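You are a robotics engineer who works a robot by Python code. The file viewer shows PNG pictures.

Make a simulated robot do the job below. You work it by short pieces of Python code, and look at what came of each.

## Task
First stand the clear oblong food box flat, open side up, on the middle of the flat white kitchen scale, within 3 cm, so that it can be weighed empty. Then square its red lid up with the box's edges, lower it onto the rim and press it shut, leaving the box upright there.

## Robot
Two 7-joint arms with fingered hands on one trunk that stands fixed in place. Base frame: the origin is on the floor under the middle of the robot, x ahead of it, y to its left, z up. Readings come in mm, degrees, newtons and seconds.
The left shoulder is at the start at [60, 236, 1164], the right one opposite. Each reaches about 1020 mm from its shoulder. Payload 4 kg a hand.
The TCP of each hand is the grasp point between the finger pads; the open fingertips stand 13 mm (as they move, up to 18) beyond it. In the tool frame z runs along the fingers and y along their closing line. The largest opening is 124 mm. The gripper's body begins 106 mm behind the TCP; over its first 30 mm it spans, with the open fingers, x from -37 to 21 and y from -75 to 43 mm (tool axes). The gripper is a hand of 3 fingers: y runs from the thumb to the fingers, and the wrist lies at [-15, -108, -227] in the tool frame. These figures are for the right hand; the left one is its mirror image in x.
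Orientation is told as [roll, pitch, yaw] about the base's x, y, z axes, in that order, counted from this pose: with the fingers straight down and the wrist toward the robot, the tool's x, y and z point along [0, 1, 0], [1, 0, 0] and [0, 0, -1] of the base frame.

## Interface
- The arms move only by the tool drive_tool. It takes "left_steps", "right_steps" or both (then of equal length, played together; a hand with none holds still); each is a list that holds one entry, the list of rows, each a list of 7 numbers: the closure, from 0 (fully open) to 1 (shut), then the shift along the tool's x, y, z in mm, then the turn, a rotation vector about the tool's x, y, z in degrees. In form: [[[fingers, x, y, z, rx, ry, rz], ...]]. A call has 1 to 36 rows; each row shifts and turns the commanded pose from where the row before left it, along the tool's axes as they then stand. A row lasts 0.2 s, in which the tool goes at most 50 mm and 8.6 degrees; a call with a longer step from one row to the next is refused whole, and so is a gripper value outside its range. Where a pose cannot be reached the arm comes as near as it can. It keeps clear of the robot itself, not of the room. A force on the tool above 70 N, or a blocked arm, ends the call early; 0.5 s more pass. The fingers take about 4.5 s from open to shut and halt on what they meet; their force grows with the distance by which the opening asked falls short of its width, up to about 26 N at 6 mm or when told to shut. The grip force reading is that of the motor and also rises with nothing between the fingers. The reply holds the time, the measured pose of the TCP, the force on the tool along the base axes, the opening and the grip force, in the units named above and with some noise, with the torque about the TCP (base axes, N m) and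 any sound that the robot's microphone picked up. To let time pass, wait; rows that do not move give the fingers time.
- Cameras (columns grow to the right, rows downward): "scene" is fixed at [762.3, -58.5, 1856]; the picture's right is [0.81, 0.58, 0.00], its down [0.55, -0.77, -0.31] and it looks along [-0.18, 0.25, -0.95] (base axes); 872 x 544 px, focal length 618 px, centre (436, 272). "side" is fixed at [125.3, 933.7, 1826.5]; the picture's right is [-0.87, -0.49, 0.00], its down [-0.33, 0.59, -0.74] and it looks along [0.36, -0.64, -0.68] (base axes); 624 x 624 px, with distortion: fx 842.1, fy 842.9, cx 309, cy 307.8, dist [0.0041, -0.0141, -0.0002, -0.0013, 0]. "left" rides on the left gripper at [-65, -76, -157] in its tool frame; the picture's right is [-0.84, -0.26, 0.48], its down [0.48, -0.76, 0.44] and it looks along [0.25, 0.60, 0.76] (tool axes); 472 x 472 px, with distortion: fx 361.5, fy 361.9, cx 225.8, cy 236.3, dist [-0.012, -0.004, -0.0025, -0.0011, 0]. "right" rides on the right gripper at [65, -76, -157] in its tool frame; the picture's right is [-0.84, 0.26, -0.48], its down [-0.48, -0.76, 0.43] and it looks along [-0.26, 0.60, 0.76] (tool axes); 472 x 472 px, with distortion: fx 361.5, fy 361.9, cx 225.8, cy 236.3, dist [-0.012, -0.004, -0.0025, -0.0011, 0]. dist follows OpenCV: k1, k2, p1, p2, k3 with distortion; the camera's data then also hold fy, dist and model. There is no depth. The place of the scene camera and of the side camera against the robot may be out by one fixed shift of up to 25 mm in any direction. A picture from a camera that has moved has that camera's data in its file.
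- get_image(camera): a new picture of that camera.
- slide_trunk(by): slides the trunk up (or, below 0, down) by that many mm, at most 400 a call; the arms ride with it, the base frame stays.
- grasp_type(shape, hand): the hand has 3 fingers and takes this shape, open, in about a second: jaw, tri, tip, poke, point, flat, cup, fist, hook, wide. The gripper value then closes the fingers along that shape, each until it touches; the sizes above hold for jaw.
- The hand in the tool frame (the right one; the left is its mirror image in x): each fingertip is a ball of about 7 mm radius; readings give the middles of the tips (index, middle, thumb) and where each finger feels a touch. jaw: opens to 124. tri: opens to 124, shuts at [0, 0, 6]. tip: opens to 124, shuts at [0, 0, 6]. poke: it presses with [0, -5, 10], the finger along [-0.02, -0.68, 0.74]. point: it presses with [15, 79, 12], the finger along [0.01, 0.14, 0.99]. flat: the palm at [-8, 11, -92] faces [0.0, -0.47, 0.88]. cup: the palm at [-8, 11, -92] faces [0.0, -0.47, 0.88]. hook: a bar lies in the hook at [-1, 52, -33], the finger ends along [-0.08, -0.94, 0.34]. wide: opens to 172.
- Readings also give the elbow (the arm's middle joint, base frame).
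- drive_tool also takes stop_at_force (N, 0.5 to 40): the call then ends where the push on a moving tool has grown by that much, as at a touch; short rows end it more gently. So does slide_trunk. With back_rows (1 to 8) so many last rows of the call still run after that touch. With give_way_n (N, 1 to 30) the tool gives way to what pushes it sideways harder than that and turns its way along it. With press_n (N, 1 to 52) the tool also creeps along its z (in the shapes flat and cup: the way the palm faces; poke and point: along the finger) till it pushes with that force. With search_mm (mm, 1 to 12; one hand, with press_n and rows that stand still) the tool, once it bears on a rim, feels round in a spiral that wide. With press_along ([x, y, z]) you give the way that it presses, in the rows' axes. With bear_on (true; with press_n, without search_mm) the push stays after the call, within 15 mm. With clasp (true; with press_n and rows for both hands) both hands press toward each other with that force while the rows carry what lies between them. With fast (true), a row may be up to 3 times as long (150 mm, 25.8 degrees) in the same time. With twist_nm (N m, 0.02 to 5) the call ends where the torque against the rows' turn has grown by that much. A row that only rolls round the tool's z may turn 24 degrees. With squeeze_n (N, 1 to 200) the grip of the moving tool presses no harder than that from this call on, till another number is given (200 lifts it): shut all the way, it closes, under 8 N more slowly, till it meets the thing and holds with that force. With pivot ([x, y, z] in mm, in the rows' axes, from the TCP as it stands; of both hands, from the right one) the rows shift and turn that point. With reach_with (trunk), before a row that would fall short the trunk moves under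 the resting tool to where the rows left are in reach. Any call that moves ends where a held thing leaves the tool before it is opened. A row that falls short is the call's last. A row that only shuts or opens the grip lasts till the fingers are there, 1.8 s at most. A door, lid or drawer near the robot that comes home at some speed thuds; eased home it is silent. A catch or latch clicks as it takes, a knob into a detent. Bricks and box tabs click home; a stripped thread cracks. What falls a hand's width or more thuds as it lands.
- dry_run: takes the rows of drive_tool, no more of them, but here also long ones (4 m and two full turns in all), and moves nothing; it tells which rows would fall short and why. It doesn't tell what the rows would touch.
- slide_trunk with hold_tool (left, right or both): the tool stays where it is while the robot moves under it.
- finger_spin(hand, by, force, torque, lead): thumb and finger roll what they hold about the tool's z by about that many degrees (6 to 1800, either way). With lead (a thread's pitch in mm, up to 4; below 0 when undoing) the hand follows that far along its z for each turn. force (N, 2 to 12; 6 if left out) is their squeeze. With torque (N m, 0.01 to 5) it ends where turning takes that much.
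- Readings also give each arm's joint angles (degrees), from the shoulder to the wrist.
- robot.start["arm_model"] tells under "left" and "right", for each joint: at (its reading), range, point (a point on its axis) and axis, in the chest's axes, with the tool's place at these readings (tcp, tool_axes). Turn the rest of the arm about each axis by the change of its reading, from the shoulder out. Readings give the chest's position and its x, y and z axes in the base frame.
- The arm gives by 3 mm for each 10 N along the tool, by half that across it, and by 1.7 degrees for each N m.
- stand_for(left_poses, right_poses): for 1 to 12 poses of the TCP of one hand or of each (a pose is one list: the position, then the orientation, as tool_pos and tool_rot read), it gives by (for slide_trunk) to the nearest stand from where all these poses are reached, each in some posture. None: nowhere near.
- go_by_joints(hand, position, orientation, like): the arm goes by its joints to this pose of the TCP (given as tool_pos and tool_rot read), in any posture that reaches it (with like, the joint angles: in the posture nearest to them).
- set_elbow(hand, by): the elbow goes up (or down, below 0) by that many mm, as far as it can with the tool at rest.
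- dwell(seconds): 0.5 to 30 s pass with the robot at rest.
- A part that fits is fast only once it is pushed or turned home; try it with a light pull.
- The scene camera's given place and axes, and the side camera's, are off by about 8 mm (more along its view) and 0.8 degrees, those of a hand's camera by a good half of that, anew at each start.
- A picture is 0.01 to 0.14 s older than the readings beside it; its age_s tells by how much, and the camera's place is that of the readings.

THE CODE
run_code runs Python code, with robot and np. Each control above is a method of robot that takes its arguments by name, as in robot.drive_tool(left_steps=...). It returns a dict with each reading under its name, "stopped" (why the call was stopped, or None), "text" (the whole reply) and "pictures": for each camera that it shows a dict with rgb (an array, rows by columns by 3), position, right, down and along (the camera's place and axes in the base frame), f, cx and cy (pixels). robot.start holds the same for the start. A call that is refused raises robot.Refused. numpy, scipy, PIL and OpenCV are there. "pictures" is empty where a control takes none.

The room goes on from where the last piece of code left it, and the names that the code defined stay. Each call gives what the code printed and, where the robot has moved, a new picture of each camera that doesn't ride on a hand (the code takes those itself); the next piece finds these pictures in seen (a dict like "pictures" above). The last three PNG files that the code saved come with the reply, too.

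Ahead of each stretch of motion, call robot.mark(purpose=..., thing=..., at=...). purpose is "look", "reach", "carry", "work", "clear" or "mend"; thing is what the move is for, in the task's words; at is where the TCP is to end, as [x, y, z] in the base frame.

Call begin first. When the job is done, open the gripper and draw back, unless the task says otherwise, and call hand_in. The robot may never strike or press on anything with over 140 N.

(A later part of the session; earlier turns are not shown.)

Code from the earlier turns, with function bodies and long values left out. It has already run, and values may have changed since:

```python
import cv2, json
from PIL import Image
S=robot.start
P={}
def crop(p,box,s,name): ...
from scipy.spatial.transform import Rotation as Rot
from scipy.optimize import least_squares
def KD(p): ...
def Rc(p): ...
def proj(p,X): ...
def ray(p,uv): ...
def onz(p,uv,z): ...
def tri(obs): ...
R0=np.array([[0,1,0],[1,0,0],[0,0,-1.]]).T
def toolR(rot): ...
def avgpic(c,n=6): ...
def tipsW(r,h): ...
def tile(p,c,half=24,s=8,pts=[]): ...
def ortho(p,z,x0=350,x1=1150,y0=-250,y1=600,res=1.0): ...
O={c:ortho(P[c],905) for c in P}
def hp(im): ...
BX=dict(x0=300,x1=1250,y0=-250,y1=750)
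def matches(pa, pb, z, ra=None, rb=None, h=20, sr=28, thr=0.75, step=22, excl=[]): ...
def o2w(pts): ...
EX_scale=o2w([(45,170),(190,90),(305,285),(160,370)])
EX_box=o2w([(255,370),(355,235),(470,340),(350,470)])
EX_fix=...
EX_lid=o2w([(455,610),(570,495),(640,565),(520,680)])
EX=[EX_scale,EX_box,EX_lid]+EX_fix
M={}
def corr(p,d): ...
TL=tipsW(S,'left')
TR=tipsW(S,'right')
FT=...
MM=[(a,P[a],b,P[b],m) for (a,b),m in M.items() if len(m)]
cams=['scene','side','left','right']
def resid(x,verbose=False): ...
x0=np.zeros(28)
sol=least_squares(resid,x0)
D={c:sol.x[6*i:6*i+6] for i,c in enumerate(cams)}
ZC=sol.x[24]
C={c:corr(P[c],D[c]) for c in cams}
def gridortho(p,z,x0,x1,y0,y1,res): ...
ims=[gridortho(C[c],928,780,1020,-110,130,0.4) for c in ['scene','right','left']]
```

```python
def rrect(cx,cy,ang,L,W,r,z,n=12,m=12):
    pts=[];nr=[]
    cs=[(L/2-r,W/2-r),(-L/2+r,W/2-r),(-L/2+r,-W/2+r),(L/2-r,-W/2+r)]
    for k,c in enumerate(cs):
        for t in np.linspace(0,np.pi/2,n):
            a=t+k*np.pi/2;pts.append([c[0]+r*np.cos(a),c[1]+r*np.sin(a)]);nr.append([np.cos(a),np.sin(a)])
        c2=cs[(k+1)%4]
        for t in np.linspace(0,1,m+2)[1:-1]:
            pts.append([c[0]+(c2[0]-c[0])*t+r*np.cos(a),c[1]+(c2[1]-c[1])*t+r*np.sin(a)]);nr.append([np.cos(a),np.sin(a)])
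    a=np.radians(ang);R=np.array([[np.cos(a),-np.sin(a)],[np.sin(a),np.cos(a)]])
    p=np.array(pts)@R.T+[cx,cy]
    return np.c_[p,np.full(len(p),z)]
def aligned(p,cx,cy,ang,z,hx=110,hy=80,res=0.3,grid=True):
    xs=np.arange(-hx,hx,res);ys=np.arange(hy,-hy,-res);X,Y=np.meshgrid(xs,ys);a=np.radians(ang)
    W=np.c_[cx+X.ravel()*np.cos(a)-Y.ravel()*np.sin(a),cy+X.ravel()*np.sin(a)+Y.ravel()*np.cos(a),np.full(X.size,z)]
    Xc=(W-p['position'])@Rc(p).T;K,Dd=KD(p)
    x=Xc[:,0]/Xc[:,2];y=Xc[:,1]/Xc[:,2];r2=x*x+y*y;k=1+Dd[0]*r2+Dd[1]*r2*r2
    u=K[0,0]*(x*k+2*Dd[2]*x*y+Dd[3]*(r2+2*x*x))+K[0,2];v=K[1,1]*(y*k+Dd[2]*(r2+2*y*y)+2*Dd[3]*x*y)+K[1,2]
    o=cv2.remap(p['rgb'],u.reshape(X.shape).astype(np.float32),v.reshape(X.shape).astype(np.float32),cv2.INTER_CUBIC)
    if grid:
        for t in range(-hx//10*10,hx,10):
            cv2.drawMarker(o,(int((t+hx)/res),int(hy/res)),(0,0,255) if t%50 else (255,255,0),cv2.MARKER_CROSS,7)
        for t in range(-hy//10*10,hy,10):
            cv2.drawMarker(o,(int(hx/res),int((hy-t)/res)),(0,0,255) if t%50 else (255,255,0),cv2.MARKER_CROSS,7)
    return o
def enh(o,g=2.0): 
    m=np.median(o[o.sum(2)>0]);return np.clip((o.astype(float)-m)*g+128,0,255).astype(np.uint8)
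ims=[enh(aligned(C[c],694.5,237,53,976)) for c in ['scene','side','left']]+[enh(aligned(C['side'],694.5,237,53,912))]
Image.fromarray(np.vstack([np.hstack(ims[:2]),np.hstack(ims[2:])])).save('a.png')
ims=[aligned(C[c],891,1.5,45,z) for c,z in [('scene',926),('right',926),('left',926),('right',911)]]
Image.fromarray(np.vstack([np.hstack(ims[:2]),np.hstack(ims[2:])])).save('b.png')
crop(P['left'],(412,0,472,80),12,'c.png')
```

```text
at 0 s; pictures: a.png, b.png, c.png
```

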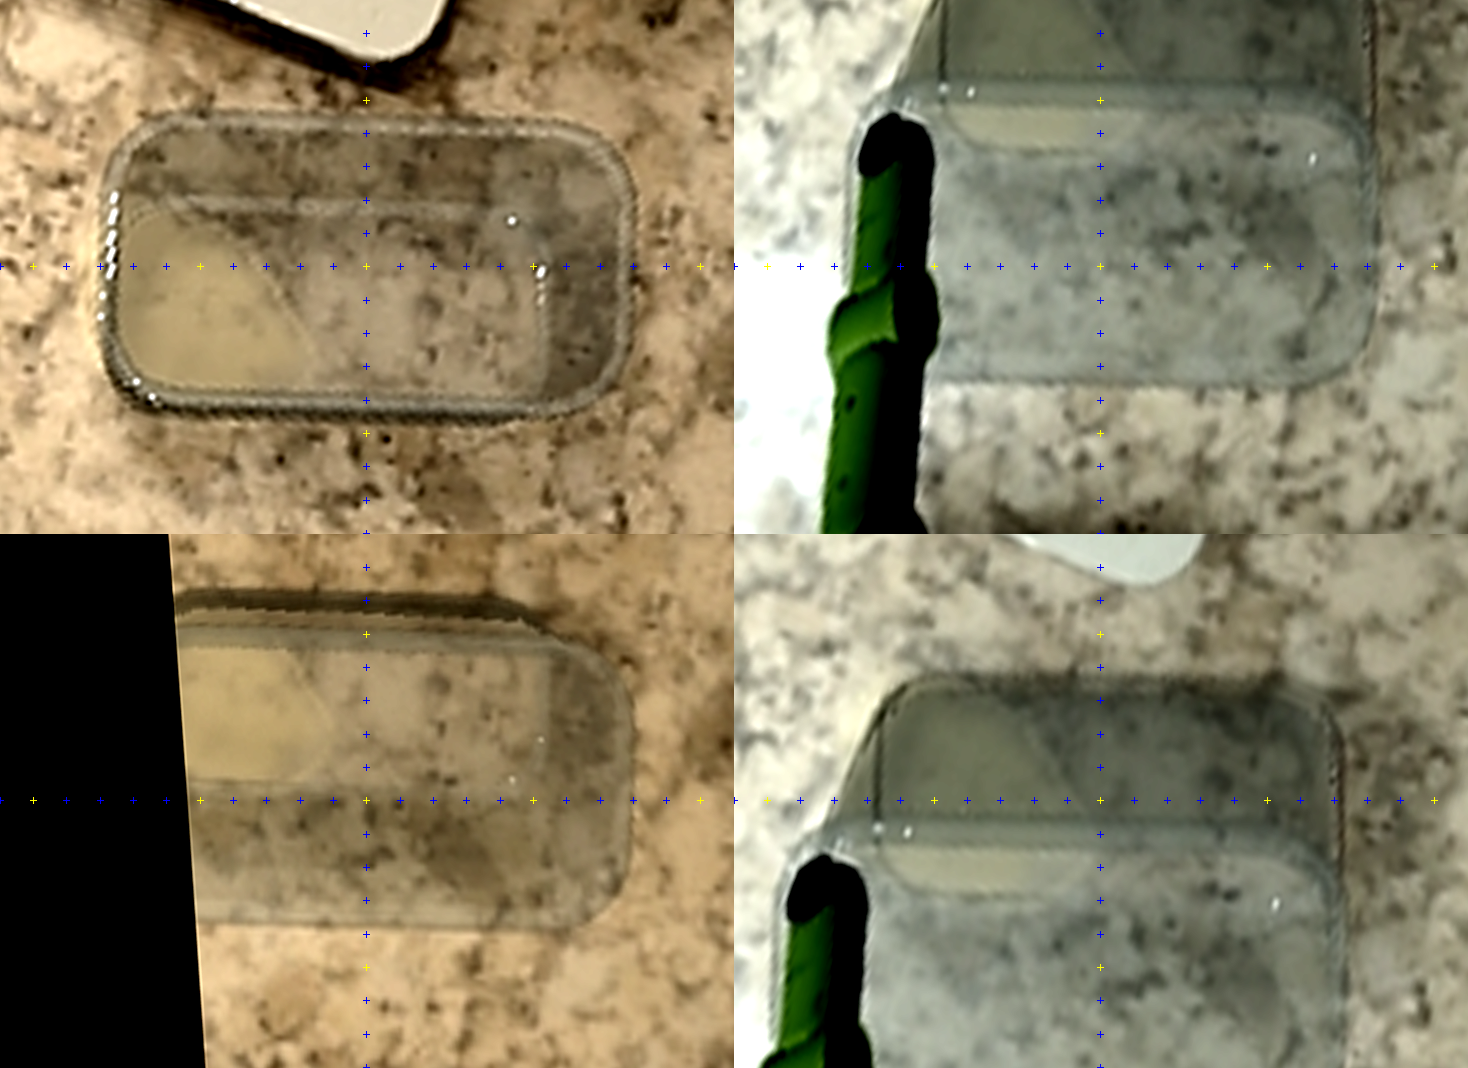

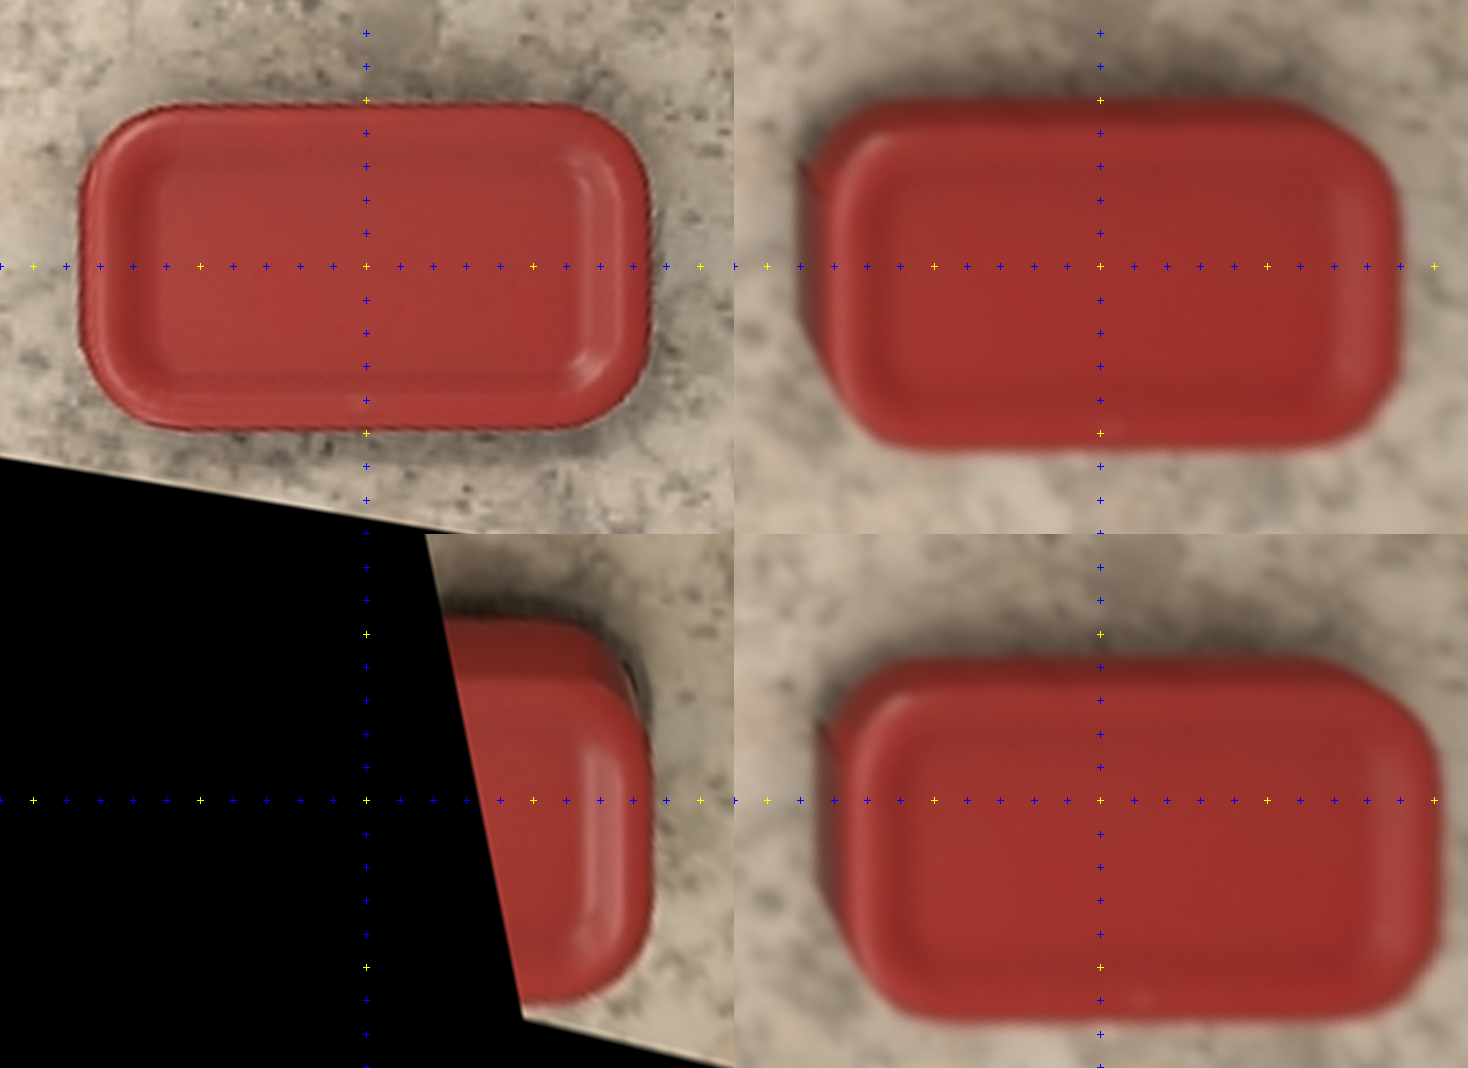

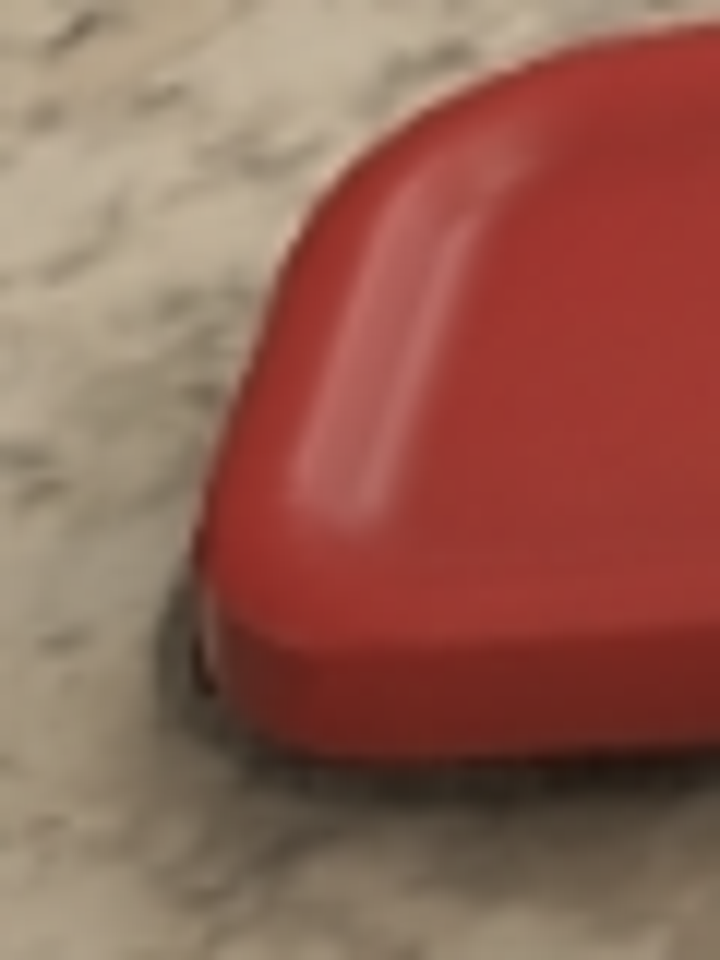

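```python
from scipy.ndimage import map_coordinates
from scipy.spatial import ConvexHull
def redness(p):
    a=p['rgb'].astype(float);return a[...,0]-0.5*(a[...,1]+a[...,2])*1.15
def red_contour(p,seed):
    a=p['rgb'].astype(np.float32);up=4
    a=cv2.resize(a,None,fx=up,fy=up,interpolation=cv2.INTER_CUBIC)
    m=((a[...,0]>1.75*a[...,1])&(a[...,0]>50)).astype(np.uint8)
    cs,_=cv2.findContours(m,cv2.RETR_EXTERNAL,cv2.CHAIN_APPROX_NONE)
    c=max(cs,key=lambda c:cv2.pointPolygonTest(c,(float(seed[0]*up),float(seed[1]*up)),True))[:,0]
    c=(c+.5)/up-.5;H,W=p['rgb'].shape[:2]
    return c[(c[:,0]>2)&(c[:,0]<W-3)&(c[:,1]>2)&(c[:,1]<H-3)][::6]
def hulld(uv,pts):
    h=ConvexHull(uv);return (pts@h.equations[:,:2].T+h.equations[:,2]).max(1)
cont={'scene':red_contour(P['scene'],(540,488)),'right':red_contour(P['right'],(155,177)),'left':red_contour(P['left'],(455,30))}
def lidres(x):
    cx,cy,an,L,W,r,zt,zb=x
    X=np.r_[rrect(cx,cy,an,L,W,r,zt,m=0),rrect(cx,cy,an,L,W,r,zb,m=0)]
    return np.concatenate([hulld(proj(C[c],X),cont[c]) for c in cont])
sl=least_squares(lidres,[891,1.5,45,170,97,28,936,921],loss='cauchy',f_scale=0.4);print('lid',sl.x,np.median(abs(lidres(sl.x))))
ims=[enh(aligned(C[c],694,239.5,52,968)) for c in ['scene','side','left']]+[enh(aligned(C['scene'],694,239.5,52,912))]
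Image.fromarray(np.vstack([np.hstack(ims[:2]),np.hstack(ims[2:])])).save('a.png')
ims=[aligned(C[c],524,353,29,930,hx=110,hy=130,res=0.35) for c in ['scene','side']]
Image.fromarray(np.hstack(ims)).save('b.png')
def Ryt(yaw,tilt=0): return toolR([0,0,yaw])@Rot.from_euler('y',tilt,degrees=True).as_matrix()
def rpy(R): return Rot.from_matrix(R@R0.T).as_euler('xyz',degrees=True)
def rows_from(p0,Ra,poses):
    rows=[]
    for g,p,R in poses:
        rows.append([float(g)]+list(map(float,Ra.T@(np.array(p)-p0)))+list(map(float,Rot.from_matrix(Ra.T@R).as_rotvec(degrees=True))));p0=np.array(p,float);Ra=R
    return rows
last=S
def cur(h): return np.array(last[h+'_tool_pos'],float),toolR(last[h+'_tool_rot'])
for h in ['left','right']:
  for t in [0,8,15,22]:
    R=Ryt(-45,t)
    r=robot.dry_run(**{h+'_steps':[rows_from(*cur(h),[(0,(890,1,1020),R),(0,(890,1,933),R)])]})
    print(h,t,R[:,2],r['text'])
```

```text
lid [889.76   0.65  45.21 168.41  96.72  30.31 934.74 921.22] 0.14963974084932374
left 0 [ 0.  0. -1.] left hand would fall short: row 1, 2 (row 1: the arm is stretched; short by 14.0 mm and 1.0 degrees; no clear posture reaches the last pose from here; it does with the tool turned by [0.0, -30.0, 0.0] degrees about the base axes; with reach_with the robot looks for a place from which the rows are in reach)
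left fingertips at the last pose, as now bent (base frame): [[935.0, -53.0, 931.0], [947.0, -41.0, 931.0], [842.0, 50.0, 934.0]]
left 8 [ 0.1   0.1  -0.99] every row is in reach
left fingertips at the last pose, as now bent (base frame): [[935.0, -53.0, 930.0], [947.0, -41.0, 932.0], [843.0, 50.0, 934.0]]
left 15 [ 0.18  0.18 -0.97] every row is in reach
left fingertips at the last pose, as now bent (base frame): [[936.0, -52.0, 929.0], [947.0, -40.0, 933.0], [843.0, 50.0, 934.0]]
left 22 [ 0.26  0.26 -0.93] every row is in reach
left fingertips at the last pose, as now bent (base frame): [[936.0, -51.0, 928.0], [947.0, -40.0, 935.0], [843.0, 50.0, 934.0]]
right 0 [ 0.  0. -1.] right hand would fall short: row 1, 2 (row 1: the arm is stretched; short by 34.0 mm and 4.0 degrees; no clear posture reaches the last pose from here; it does with the tool turned by [21.0, -21.0, 0.0] degrees about the base axes; with reach_with the robot looks for a place from which the rows are in reach)
right fingertips at the last pose, as now bent (base frame): [[942.0, -42.0, 929.0], [930.0, -55.0, 929.0], [839.0, 49.0, 932.0]]
right 8 [ 0.1   0.1  -0.99] right hand would fall short: row 1 (row 1: the arm is stretched; short by 5.0 mm and 1.0 degrees; another posture of the arm reaches the last pose; with reach_with the robot looks for a place from which the rows are in reach)
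right fingertips at the last pose, as now bent (base frame): [[943.0, -42.0, 930.0], [931.0, -54.0, 927.0], [839.0, 50.0, 932.0]]
right 15 [ 0.18  0.18 -0.97] every row is in reach
right fingertips at the last pose, as now bent (base frame): [[943.0, -42.0, 931.0], [931.0, -53.0, 927.0], [839.0, 50.0, 932.0]]
right 22 [ 0.26  0.26 -0.93] every row is in reach
right fingertips at the last pose, as now bent (base frame): [[943.0, -42.0, 932.0], [932.0, -53.0, 926.0], [839.0, 50.0, 932.0]]
at 0 s; pictures: scene, side, a.png, b.png
```

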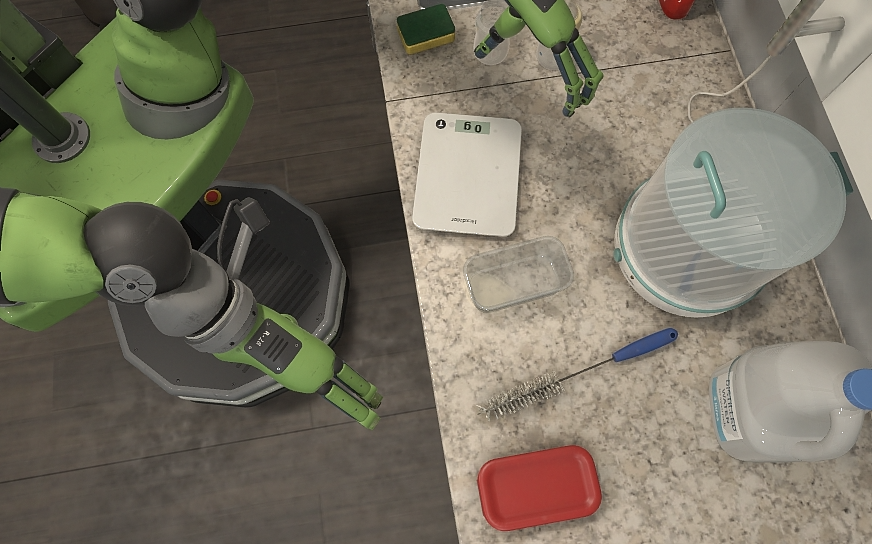

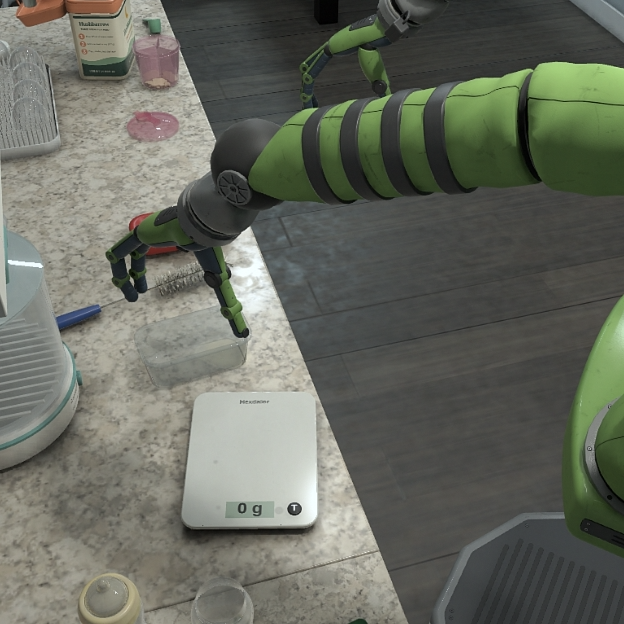

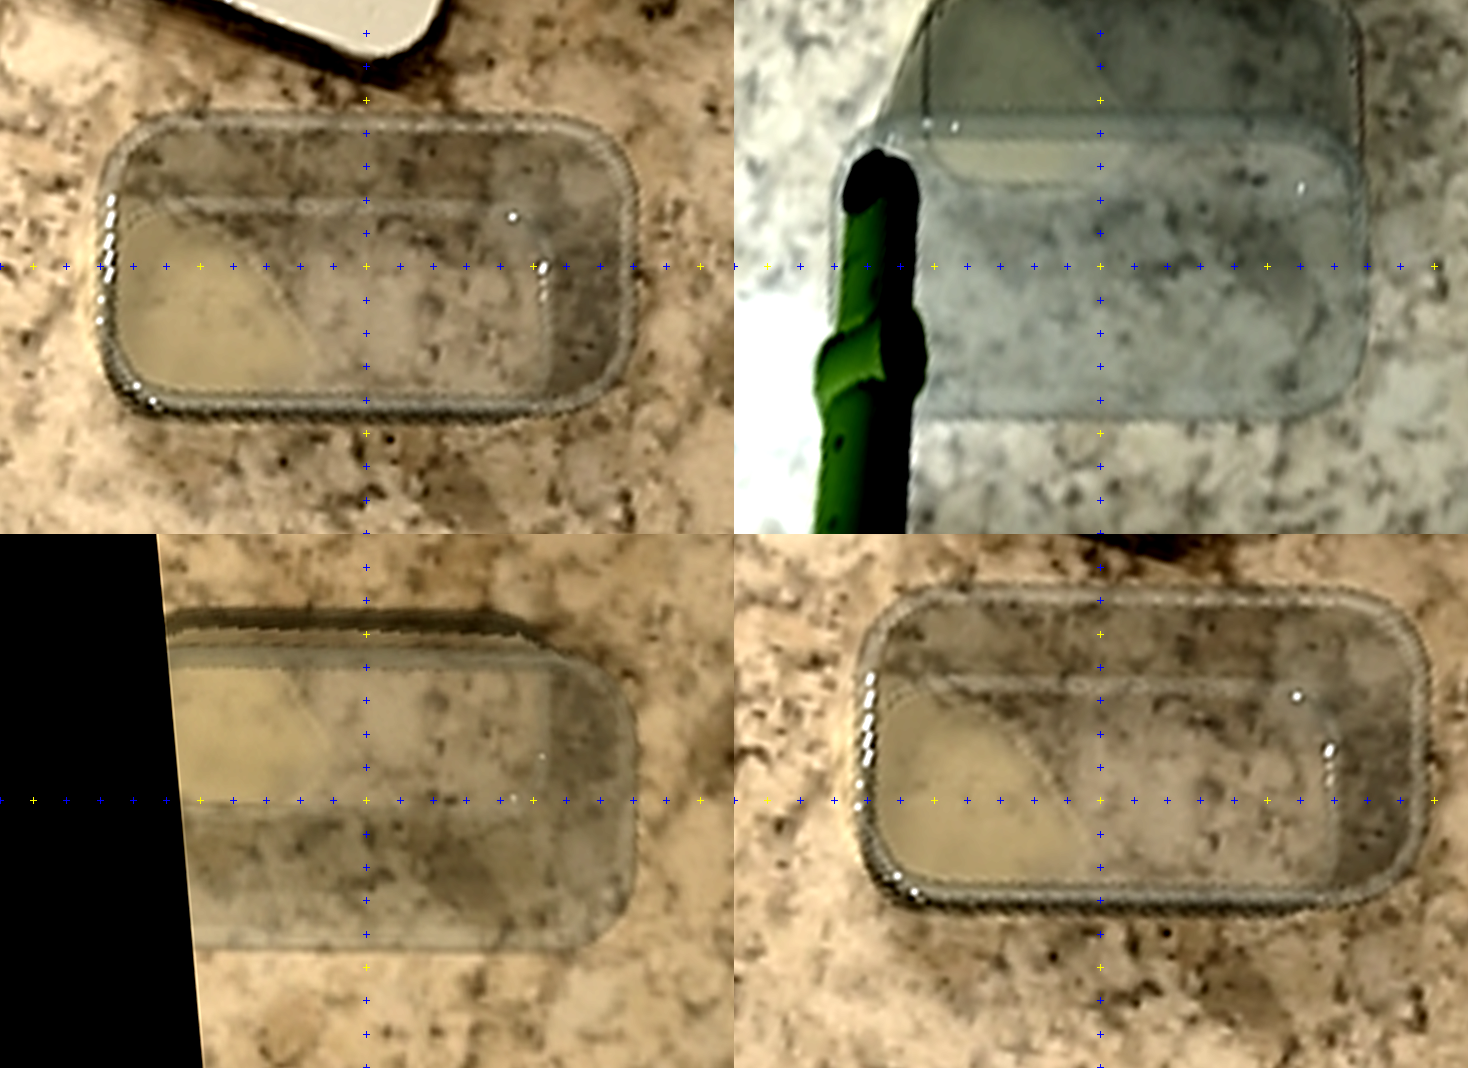

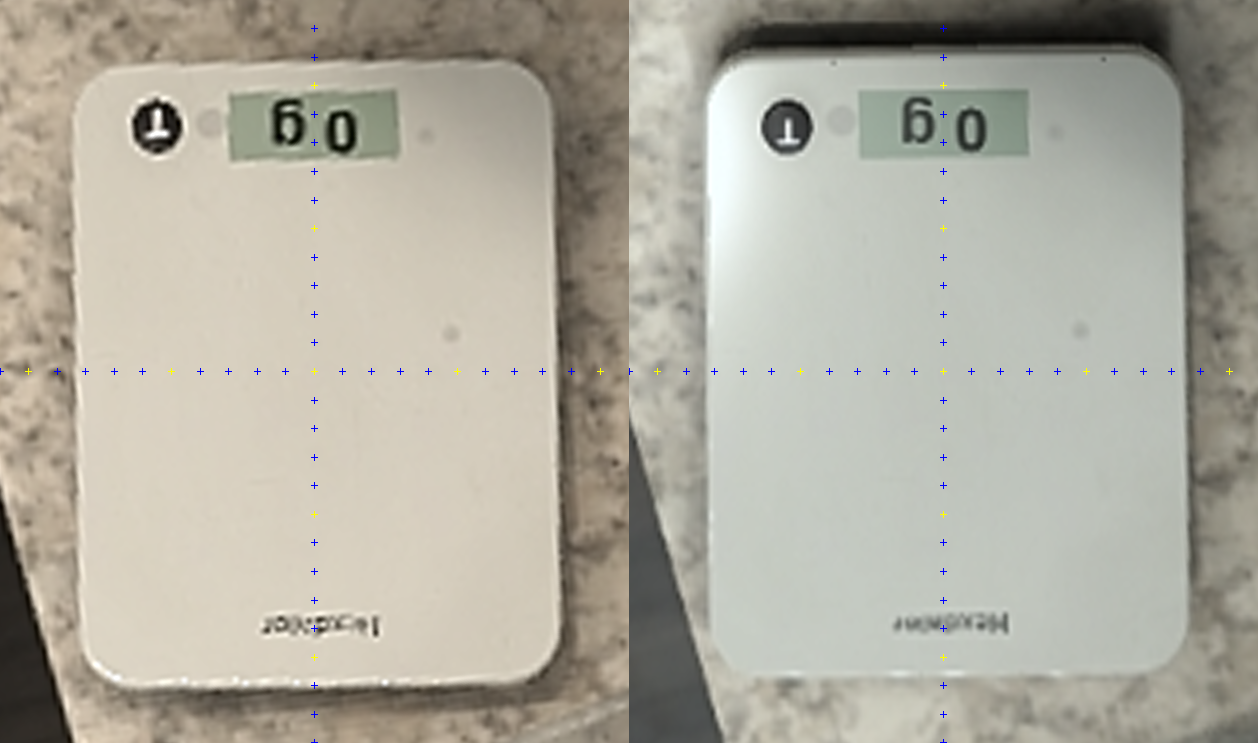

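```python
from scipy.spatial.transform import Slerp
from math import comb
def path(h,ctrl,R1,g0,g1=None,vmax=38,wmax=7,rot_span=(0,1),start=None,nmin=3):
    p0,Ra=start if start is not None else cur(h)
    if g1 is None:g1=g0
    cp=np.array([p0]+list(ctrl),float);n=len(cp)-1;t=np.linspace(0,1,400)
    B=sum(comb(n,i)*(t**i*(1-t)**(n-i))[:,None]*cp[i] for i in range(n+1))
    s=np.r_[0,np.cumsum(np.linalg.norm(np.diff(B,axis=0),axis=1))];s=s/max(s[-1],1e-9)
    sl=Slerp([0,1],Rot.from_matrix([Ra,R1]))
    for N in range(nmin,37):
        u=np.arange(1,N+1)/N;u=u*u*(3-2*u)
        poses=[]
        for k in u:
            w=np.clip((k-rot_span[0])/(rot_span[1]-rot_span[0]),0,1)
            poses.append((g0+(g1-g0)*k,np.array([np.interp(k,s,B[:,j]) for j in range(3)]),sl(w).as_matrix()))
        rows=np.array(rows_from(p0,Ra,poses))
        if np.linalg.norm(rows[:,1:4],axis=1).max()<=vmax and np.linalg.norm(rows[:,4:],axis=1).max()<=wmax:break
    return rows.tolist()
LOG=[]
def drive(rows,h='left',**k):
    global last
    last=robot.drive_tool(**{h+'_steps':[rows]},**k);LOG.append(last)
    print('\n'.join(l for l in last['text'].split('\n') if not l.startswith('right_') and not l.startswith('chest axes')));return last
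robot.mark(purpose='reach',thing='clear oblong food box',at=[694,239.5,959])
rows=path('left',[(694,239.5,1130),(694,239.5,1015)],Ryt(-38),0,0.06,rot_span=(0,0.85))
print(len(rows),robot.dry_run(left_steps=[rows])['text'])
drive(rows)
P1={c:avgpic(c) for c in ['scene','side','left']};r1=last
crop(P1['left'],(0,0,472,472),2,'a.png')
```

```text
11 every row is in reach
left fingertips at the last pose, as now bent (base frame): [[744.0, 191.0, 1012.0], [755.0, 204.0, 1012.0], [640.0, 282.0, 1015.0]]
t: 3.4
left_tool_pos: [695.5, 240.2, 1017.2]
left_tool_rot: [0.2, 0.0, -37.7]
left_wrist_force: [0.6, 0.2, -0.1]
left_wrist_torque: [0.0, -0.04, 0.02]
left_width: 105.0
left_grip_force: 0.1
left_shape: jaw
left_fingertips: [[-8.0, 65.1, 4.9], [8.6, 65.8, 5.4], [0.0, -65.9, 3.1]]
left_joint angles: [16.1, 33.7, 15.1, 97.0, -4.4, 22.0, -45.0]
left_elbow: [304.1, 399.9, 1433.6]
left joints allow a turn about the tool's z of: [150.0, -220.0]
trunk travel left (down, up): [-527.0, 63.0]
chest position: [2.5, 0.4, 1163.7]
at 5 s; pictures: scene, side, a.png
```

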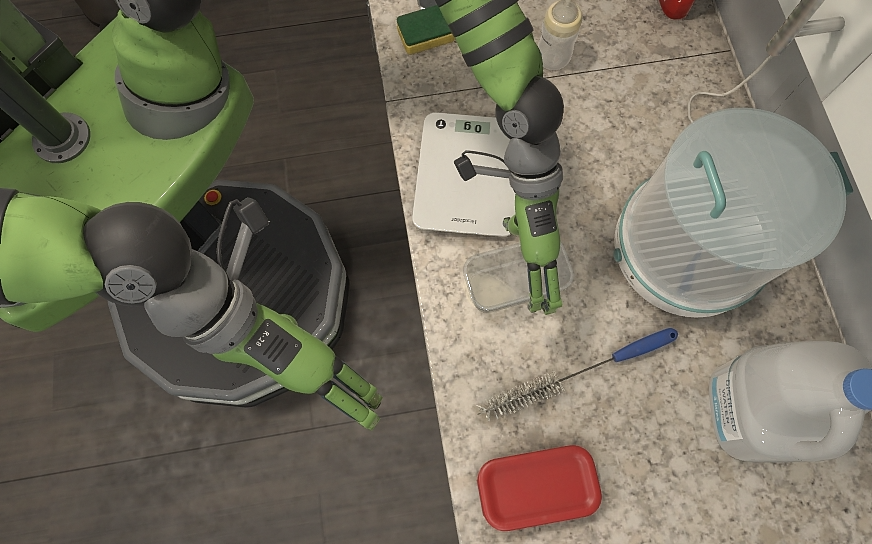

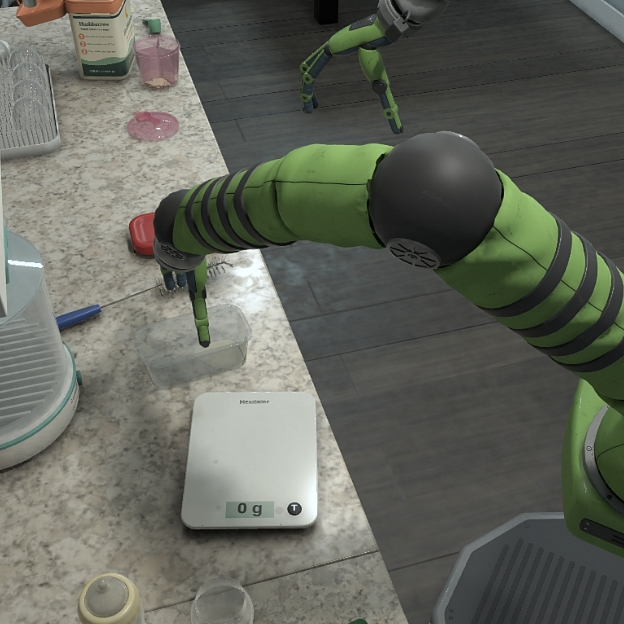

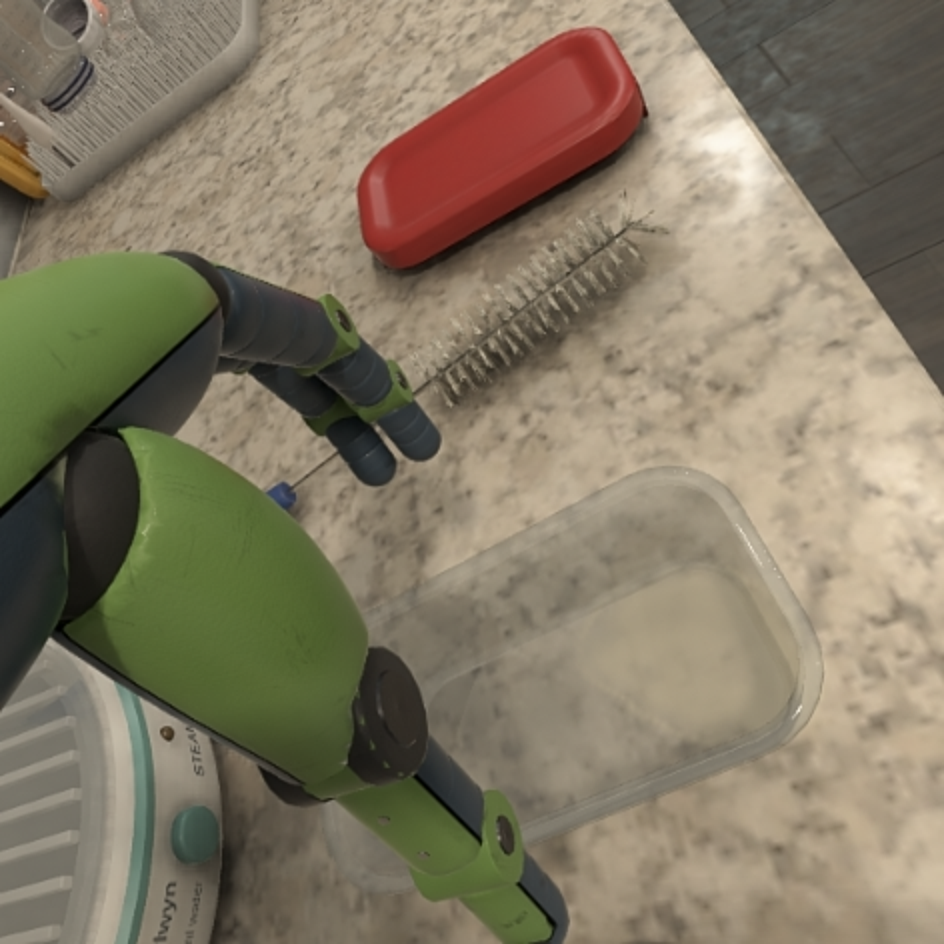

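```python
CAMT=None
def toolpose_from_cam(p):
    # nominal mount: tool pose implied by a left-camera picture's data
    R=Rc(p).T@MOUNT_R;return p['position']-R@MOUNT_T,R
pl,Rl=np.array(S['left_tool_pos']),toolR(S['left_tool_rot'])
print((P['left']['position']-pl)@Rl,Rc(P['left'])@Rl)
pl,Rl=cur('left');print((P1['left']['position']-pl)@Rl,Rc(P1['left'])@Rl)
print([r['pictures']['left']['position'] for r in P1['left']['r']])
V=[dict(cam=c,p=P[c]) for c in cams]   # views
MV=[(cams.index(a),cams.index(b),m) for (a,b),m in M.items()]
FV=[(cams.index(c),X,uv,s) for c,p,X,uv,s in FT]
def addview(p,excl):
    V.append(dict(cam='left',p=p));i=len(V)-1
    for j in (0,1):
        m=matches(C[cams[j]],corr(p,D['left']),ZC,excl=excl,sr=10);print('matches',len(m))
        if len(m)>5:MV.append((j,i,m))
    return i
def BA(verbose=True):
    global D,ZC,C,CV
    nv=len(V)
    def views(x):
        d={c:x[6*i:6*i+6] for i,c in enumerate(cams)};e=x[28:].reshape(-1,6)
        return d,e,[corr(corr(v['p'],d[v['cam']]),e[i-2]) if i>=2 else corr(v['p'],d[v['cam']]) for i,v in enumerate(V)]
    def res(x,vb=False):
        d,e,cv=views(x);z=x[24];sh=x[25:28];r=[]
        for c in ['scene','side']: r+=[(d[c][:3]-Rc(P[c])@sh)/np.array([6,6,14]),d[c][3:]/0.6]
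        for c in ['left','right']: r+=[d[c][:3]/np.array([4,4,8]),d[c][3:]/0.4]
        r+=[sh/12,(e/np.array([.6,.6,.6,.12,.12,.12])).ravel()]
        for i,X,uv,s in FV:
            q=cv[i] if i<2 else corr(V[i]['p'],d[V[i]['cam']])
            ee=proj(q,X)[0]-uv;r.append(ee/s)
            if vb:print('tip',i,ee)
        for a,b,m in MV:
            ee=(onz(cv[a],m[:,:2],z)-onz(cv[b],m[:,2:],z))[:,:2];n=np.linalg.norm(ee,axis=1)
            if vb:print(a,b,len(m),round(np.median(n),2))
            r.append((ee/np.sqrt(1+(n/0.5)**2)[:,None]**0.9).ravel()/0.4*min(1,np.sqrt(40/len(m))))
        return np.concatenate(r)
    x0=np.zeros(28+6*(nv-2));x0[:24]=np.concatenate([D[c] for c in cams]);x0[24]=ZC
    s=least_squares(res,x0);res(s.x,verbose);D,e,CV=views(s.x);ZC=s.x[24];C={c:CV[i] for i,c in enumerate(cams)}
    print(s.x[:24].reshape(4,6),s.x[24:28],e,sep='\n')
addview(P1['left'],EX);BA()
tiles=[]
for c,h in [('side','right'),('side','left'),('left','left')]:
    q=corr(P1[c],D[c]);T=tipsW(r1,h);uv=proj(q,T);rad=7*q['f']/((T-q['position'])@q['along']);pts=list(zip(uv,rad))
    tiles+=[tile(q,uv[:2].mean(0),pts=pts,half=30,s=6),tile(q,uv[2],pts=pts,half=30,s=6)]
Image.fromarray(np.vstack([np.hstack(tiles[:3]),np.hstack(tiles[3:])])).save('b.png')
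ims=[enh(aligned(q,694,239.5,52,968)) for q in [CV[0],corr(P1['side'],D['side']),CV[2],CV[4]]]
Image.fromarray(np.vstack([np.hstack(ims[:2]),np.hstack(ims[2:])])).save('a.png')
crop(P1['left'],(170,0,340,150),6,'c.png')
```

```text
[ -64.53  -74.86 -158.07] [[-0.84 -0.25  0.48]
 [ 0.48 -0.76  0.44]
 [ 0.26  0.6   0.76]]
[ -65.27  -75.01 -156.23] [[-0.84 -0.26  0.48]
 [ 0.48 -0.76  0.44]
 [ 0.25  0.6   0.76]]
[array([ 595.9,  234. , 1173.2]), array([ 595.9,  234. , 1173.2]), array([ 595.9,  234. , 1173.2]), array([ 595.9,  234. , 1173.2]), array([ 595.9,  234. , 1173.2]), array([ 595.9,  234. , 1173.2])]
matches 22
matches 99
tip 2 [ 0.36 -0.35]
tip 2 [0.66 0.17]
tip 3 [-0.23  0.05]
tip 3 [ 0.37 -0.68]
tip 1 [0.93 0.84]
tip 1 [0.56 0.38]
tip 1 [-1.05 -0.51]
tip 0 [-0.08  0.33]
tip 0 [ 1.01 -0.91]
0 1 132 0.11
0 2 144 0.12
0 3 79 0.16
2 3 77 0.1
1 2 107 0.09
1 3 126 0.14
0 4 22 0.14
1 4 99 0.11
[[-2.85  8.6  -9.02  0.2  -0.26  0.06]
 [ 0.8  -0.55 18.02  0.15  0.49 -0.01]
 [ 5.72 -0.47 -5.45 -0.62  0.03  0.13]
 [-3.72 -2.74 15.94  0.16  0.1   0.25]]
[909.64   2.44  -6.82  -3.65]
[[-0.03  0.05  0.06 -0.05 -0.02 -0.  ]
 [-0.17  0.32  0.11 -0.04 -0.    0.03]
 [-0.41  0.04 -0.13 -0.02 -0.07  0.01]]
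at 5 s; pictures: b.png, a.png, c.png
```

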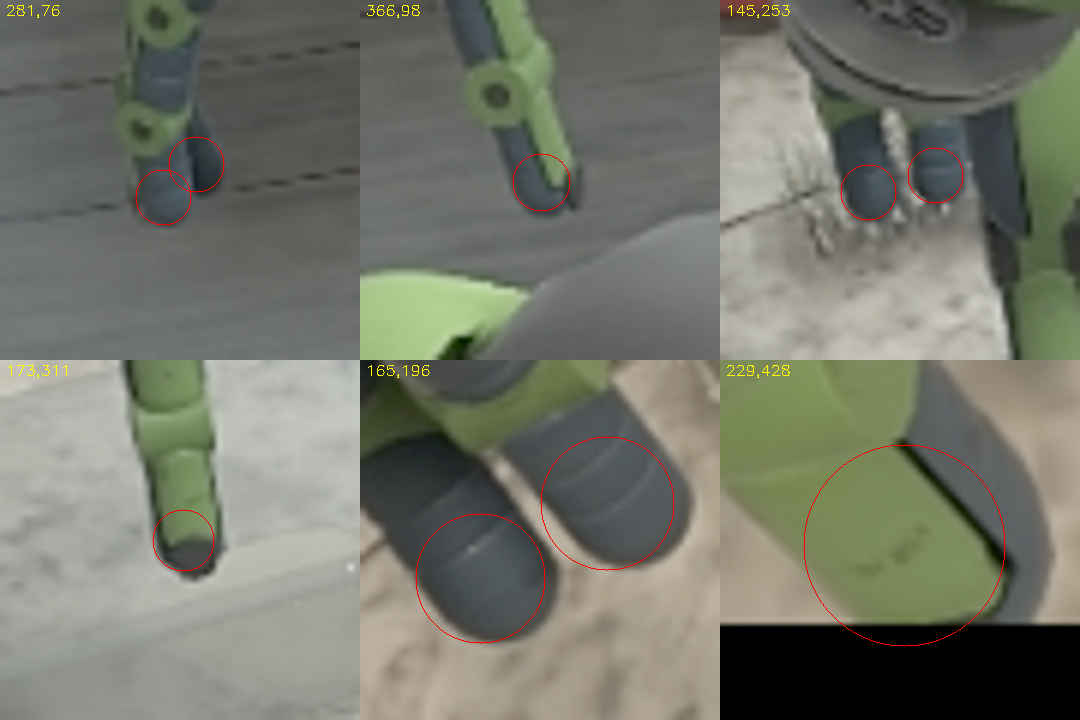

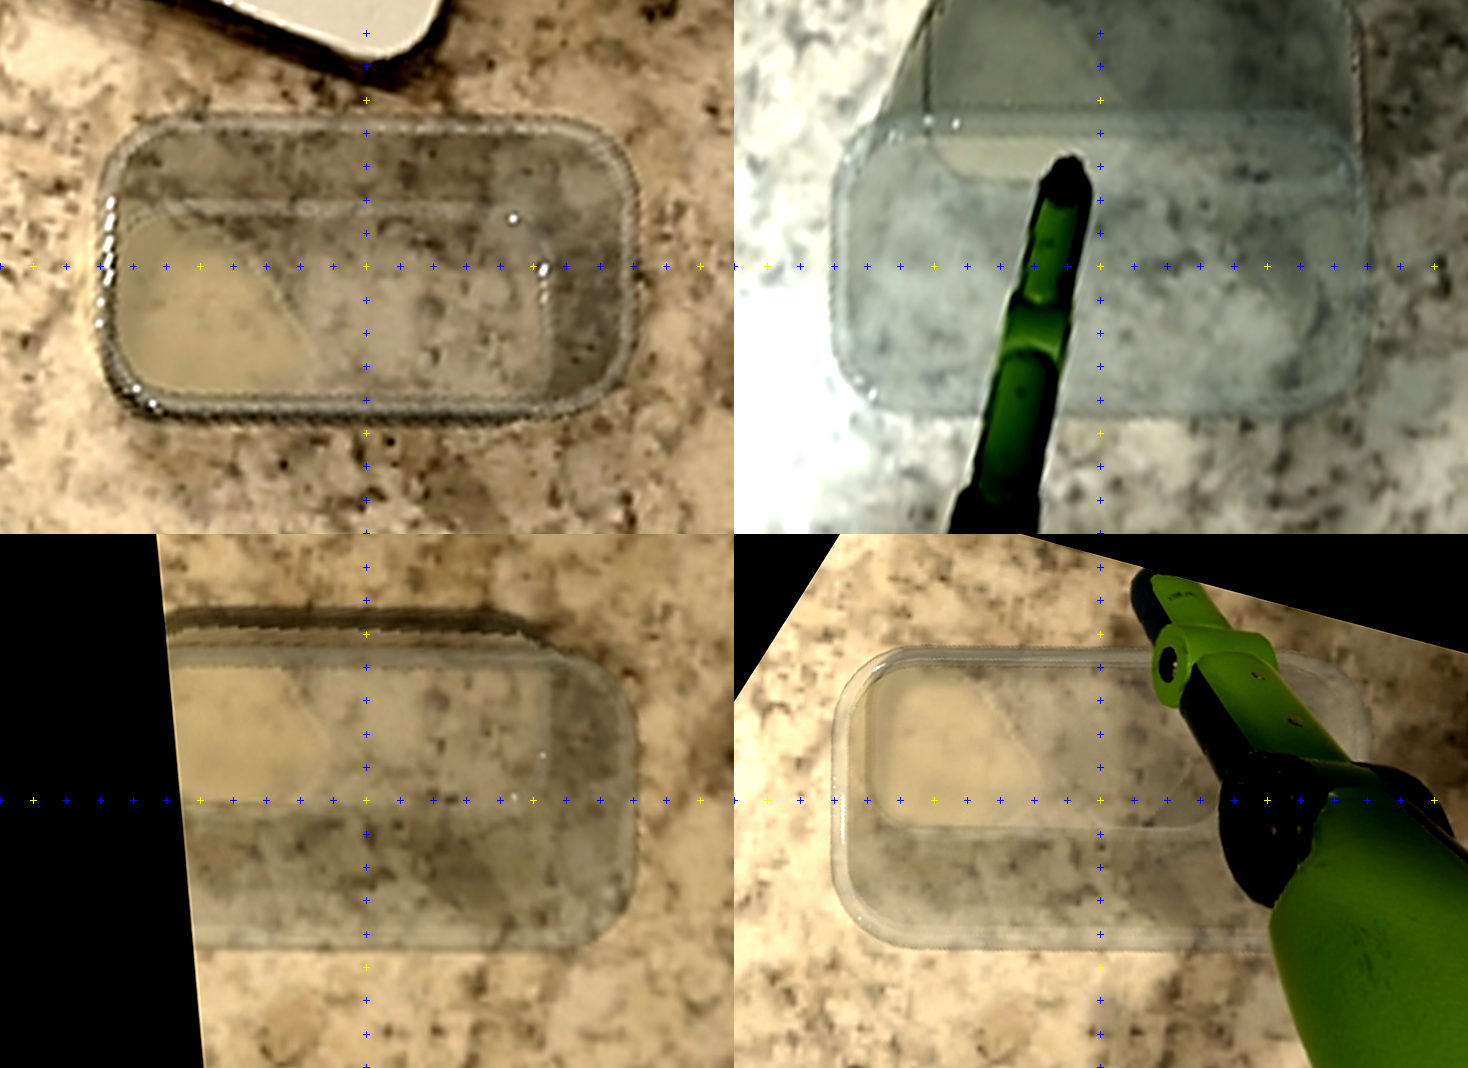

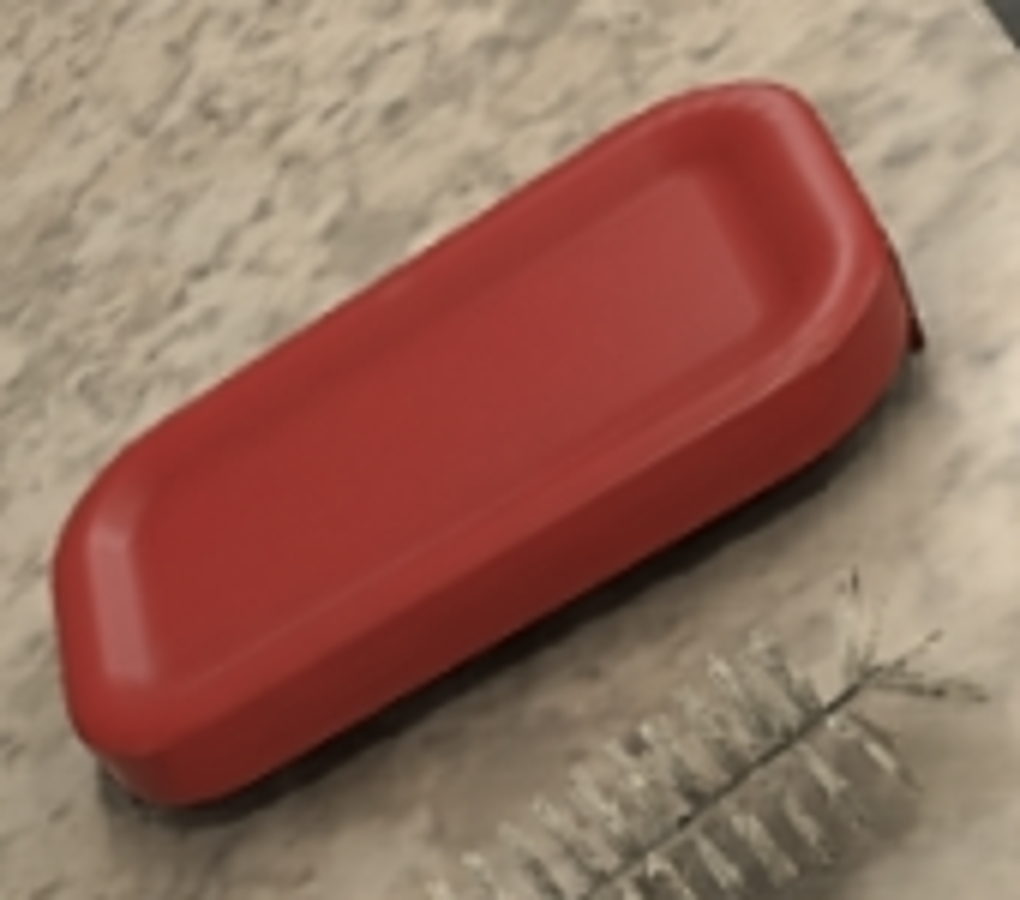

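```python
rows=path('left',[(694,239.5,958)],Ryt(-38),0.06,0.1,vmax=22)
drive(rows+[[1,0,0,0,0,0,0]],squeeze_n=10)
P2={c:avgpic(c,3) for c in ['left']};r2=last
crop(P2['left'],(0,0,472,472),2,'a.png')
```

```text
t: 13.0
left_tool_pos: [693.4, 238.3, 960.3]
left_tool_rot: [0.1, 0.1, -38.2]
left_wrist_force: [-0.4, 0.5, 0.0]
left_wrist_torque: [0.02, 0.01, 0.0]
left_width: 0.2
left_grip_force: 3.4
left_shape: jaw
left_fingertips: [[-8.3, 3.7, 4.8], [8.7, 4.1, 4.8], [-0.4, -6.8, 7.0]]
left_joint angles: [18.2, 38.6, 15.6, 98.4, -5.2, 16.4, -47.2]
left_elbow: [326.7, 407.5, 1406.7]
left joints allow a turn about the tool's z of: [160.0, -230.0]
trunk travel left (down, up): [-527.0, 63.0]
chest position: [2.5, 0.4, 1163.7]
at 13 s; pictures: scene, side, a.png
```

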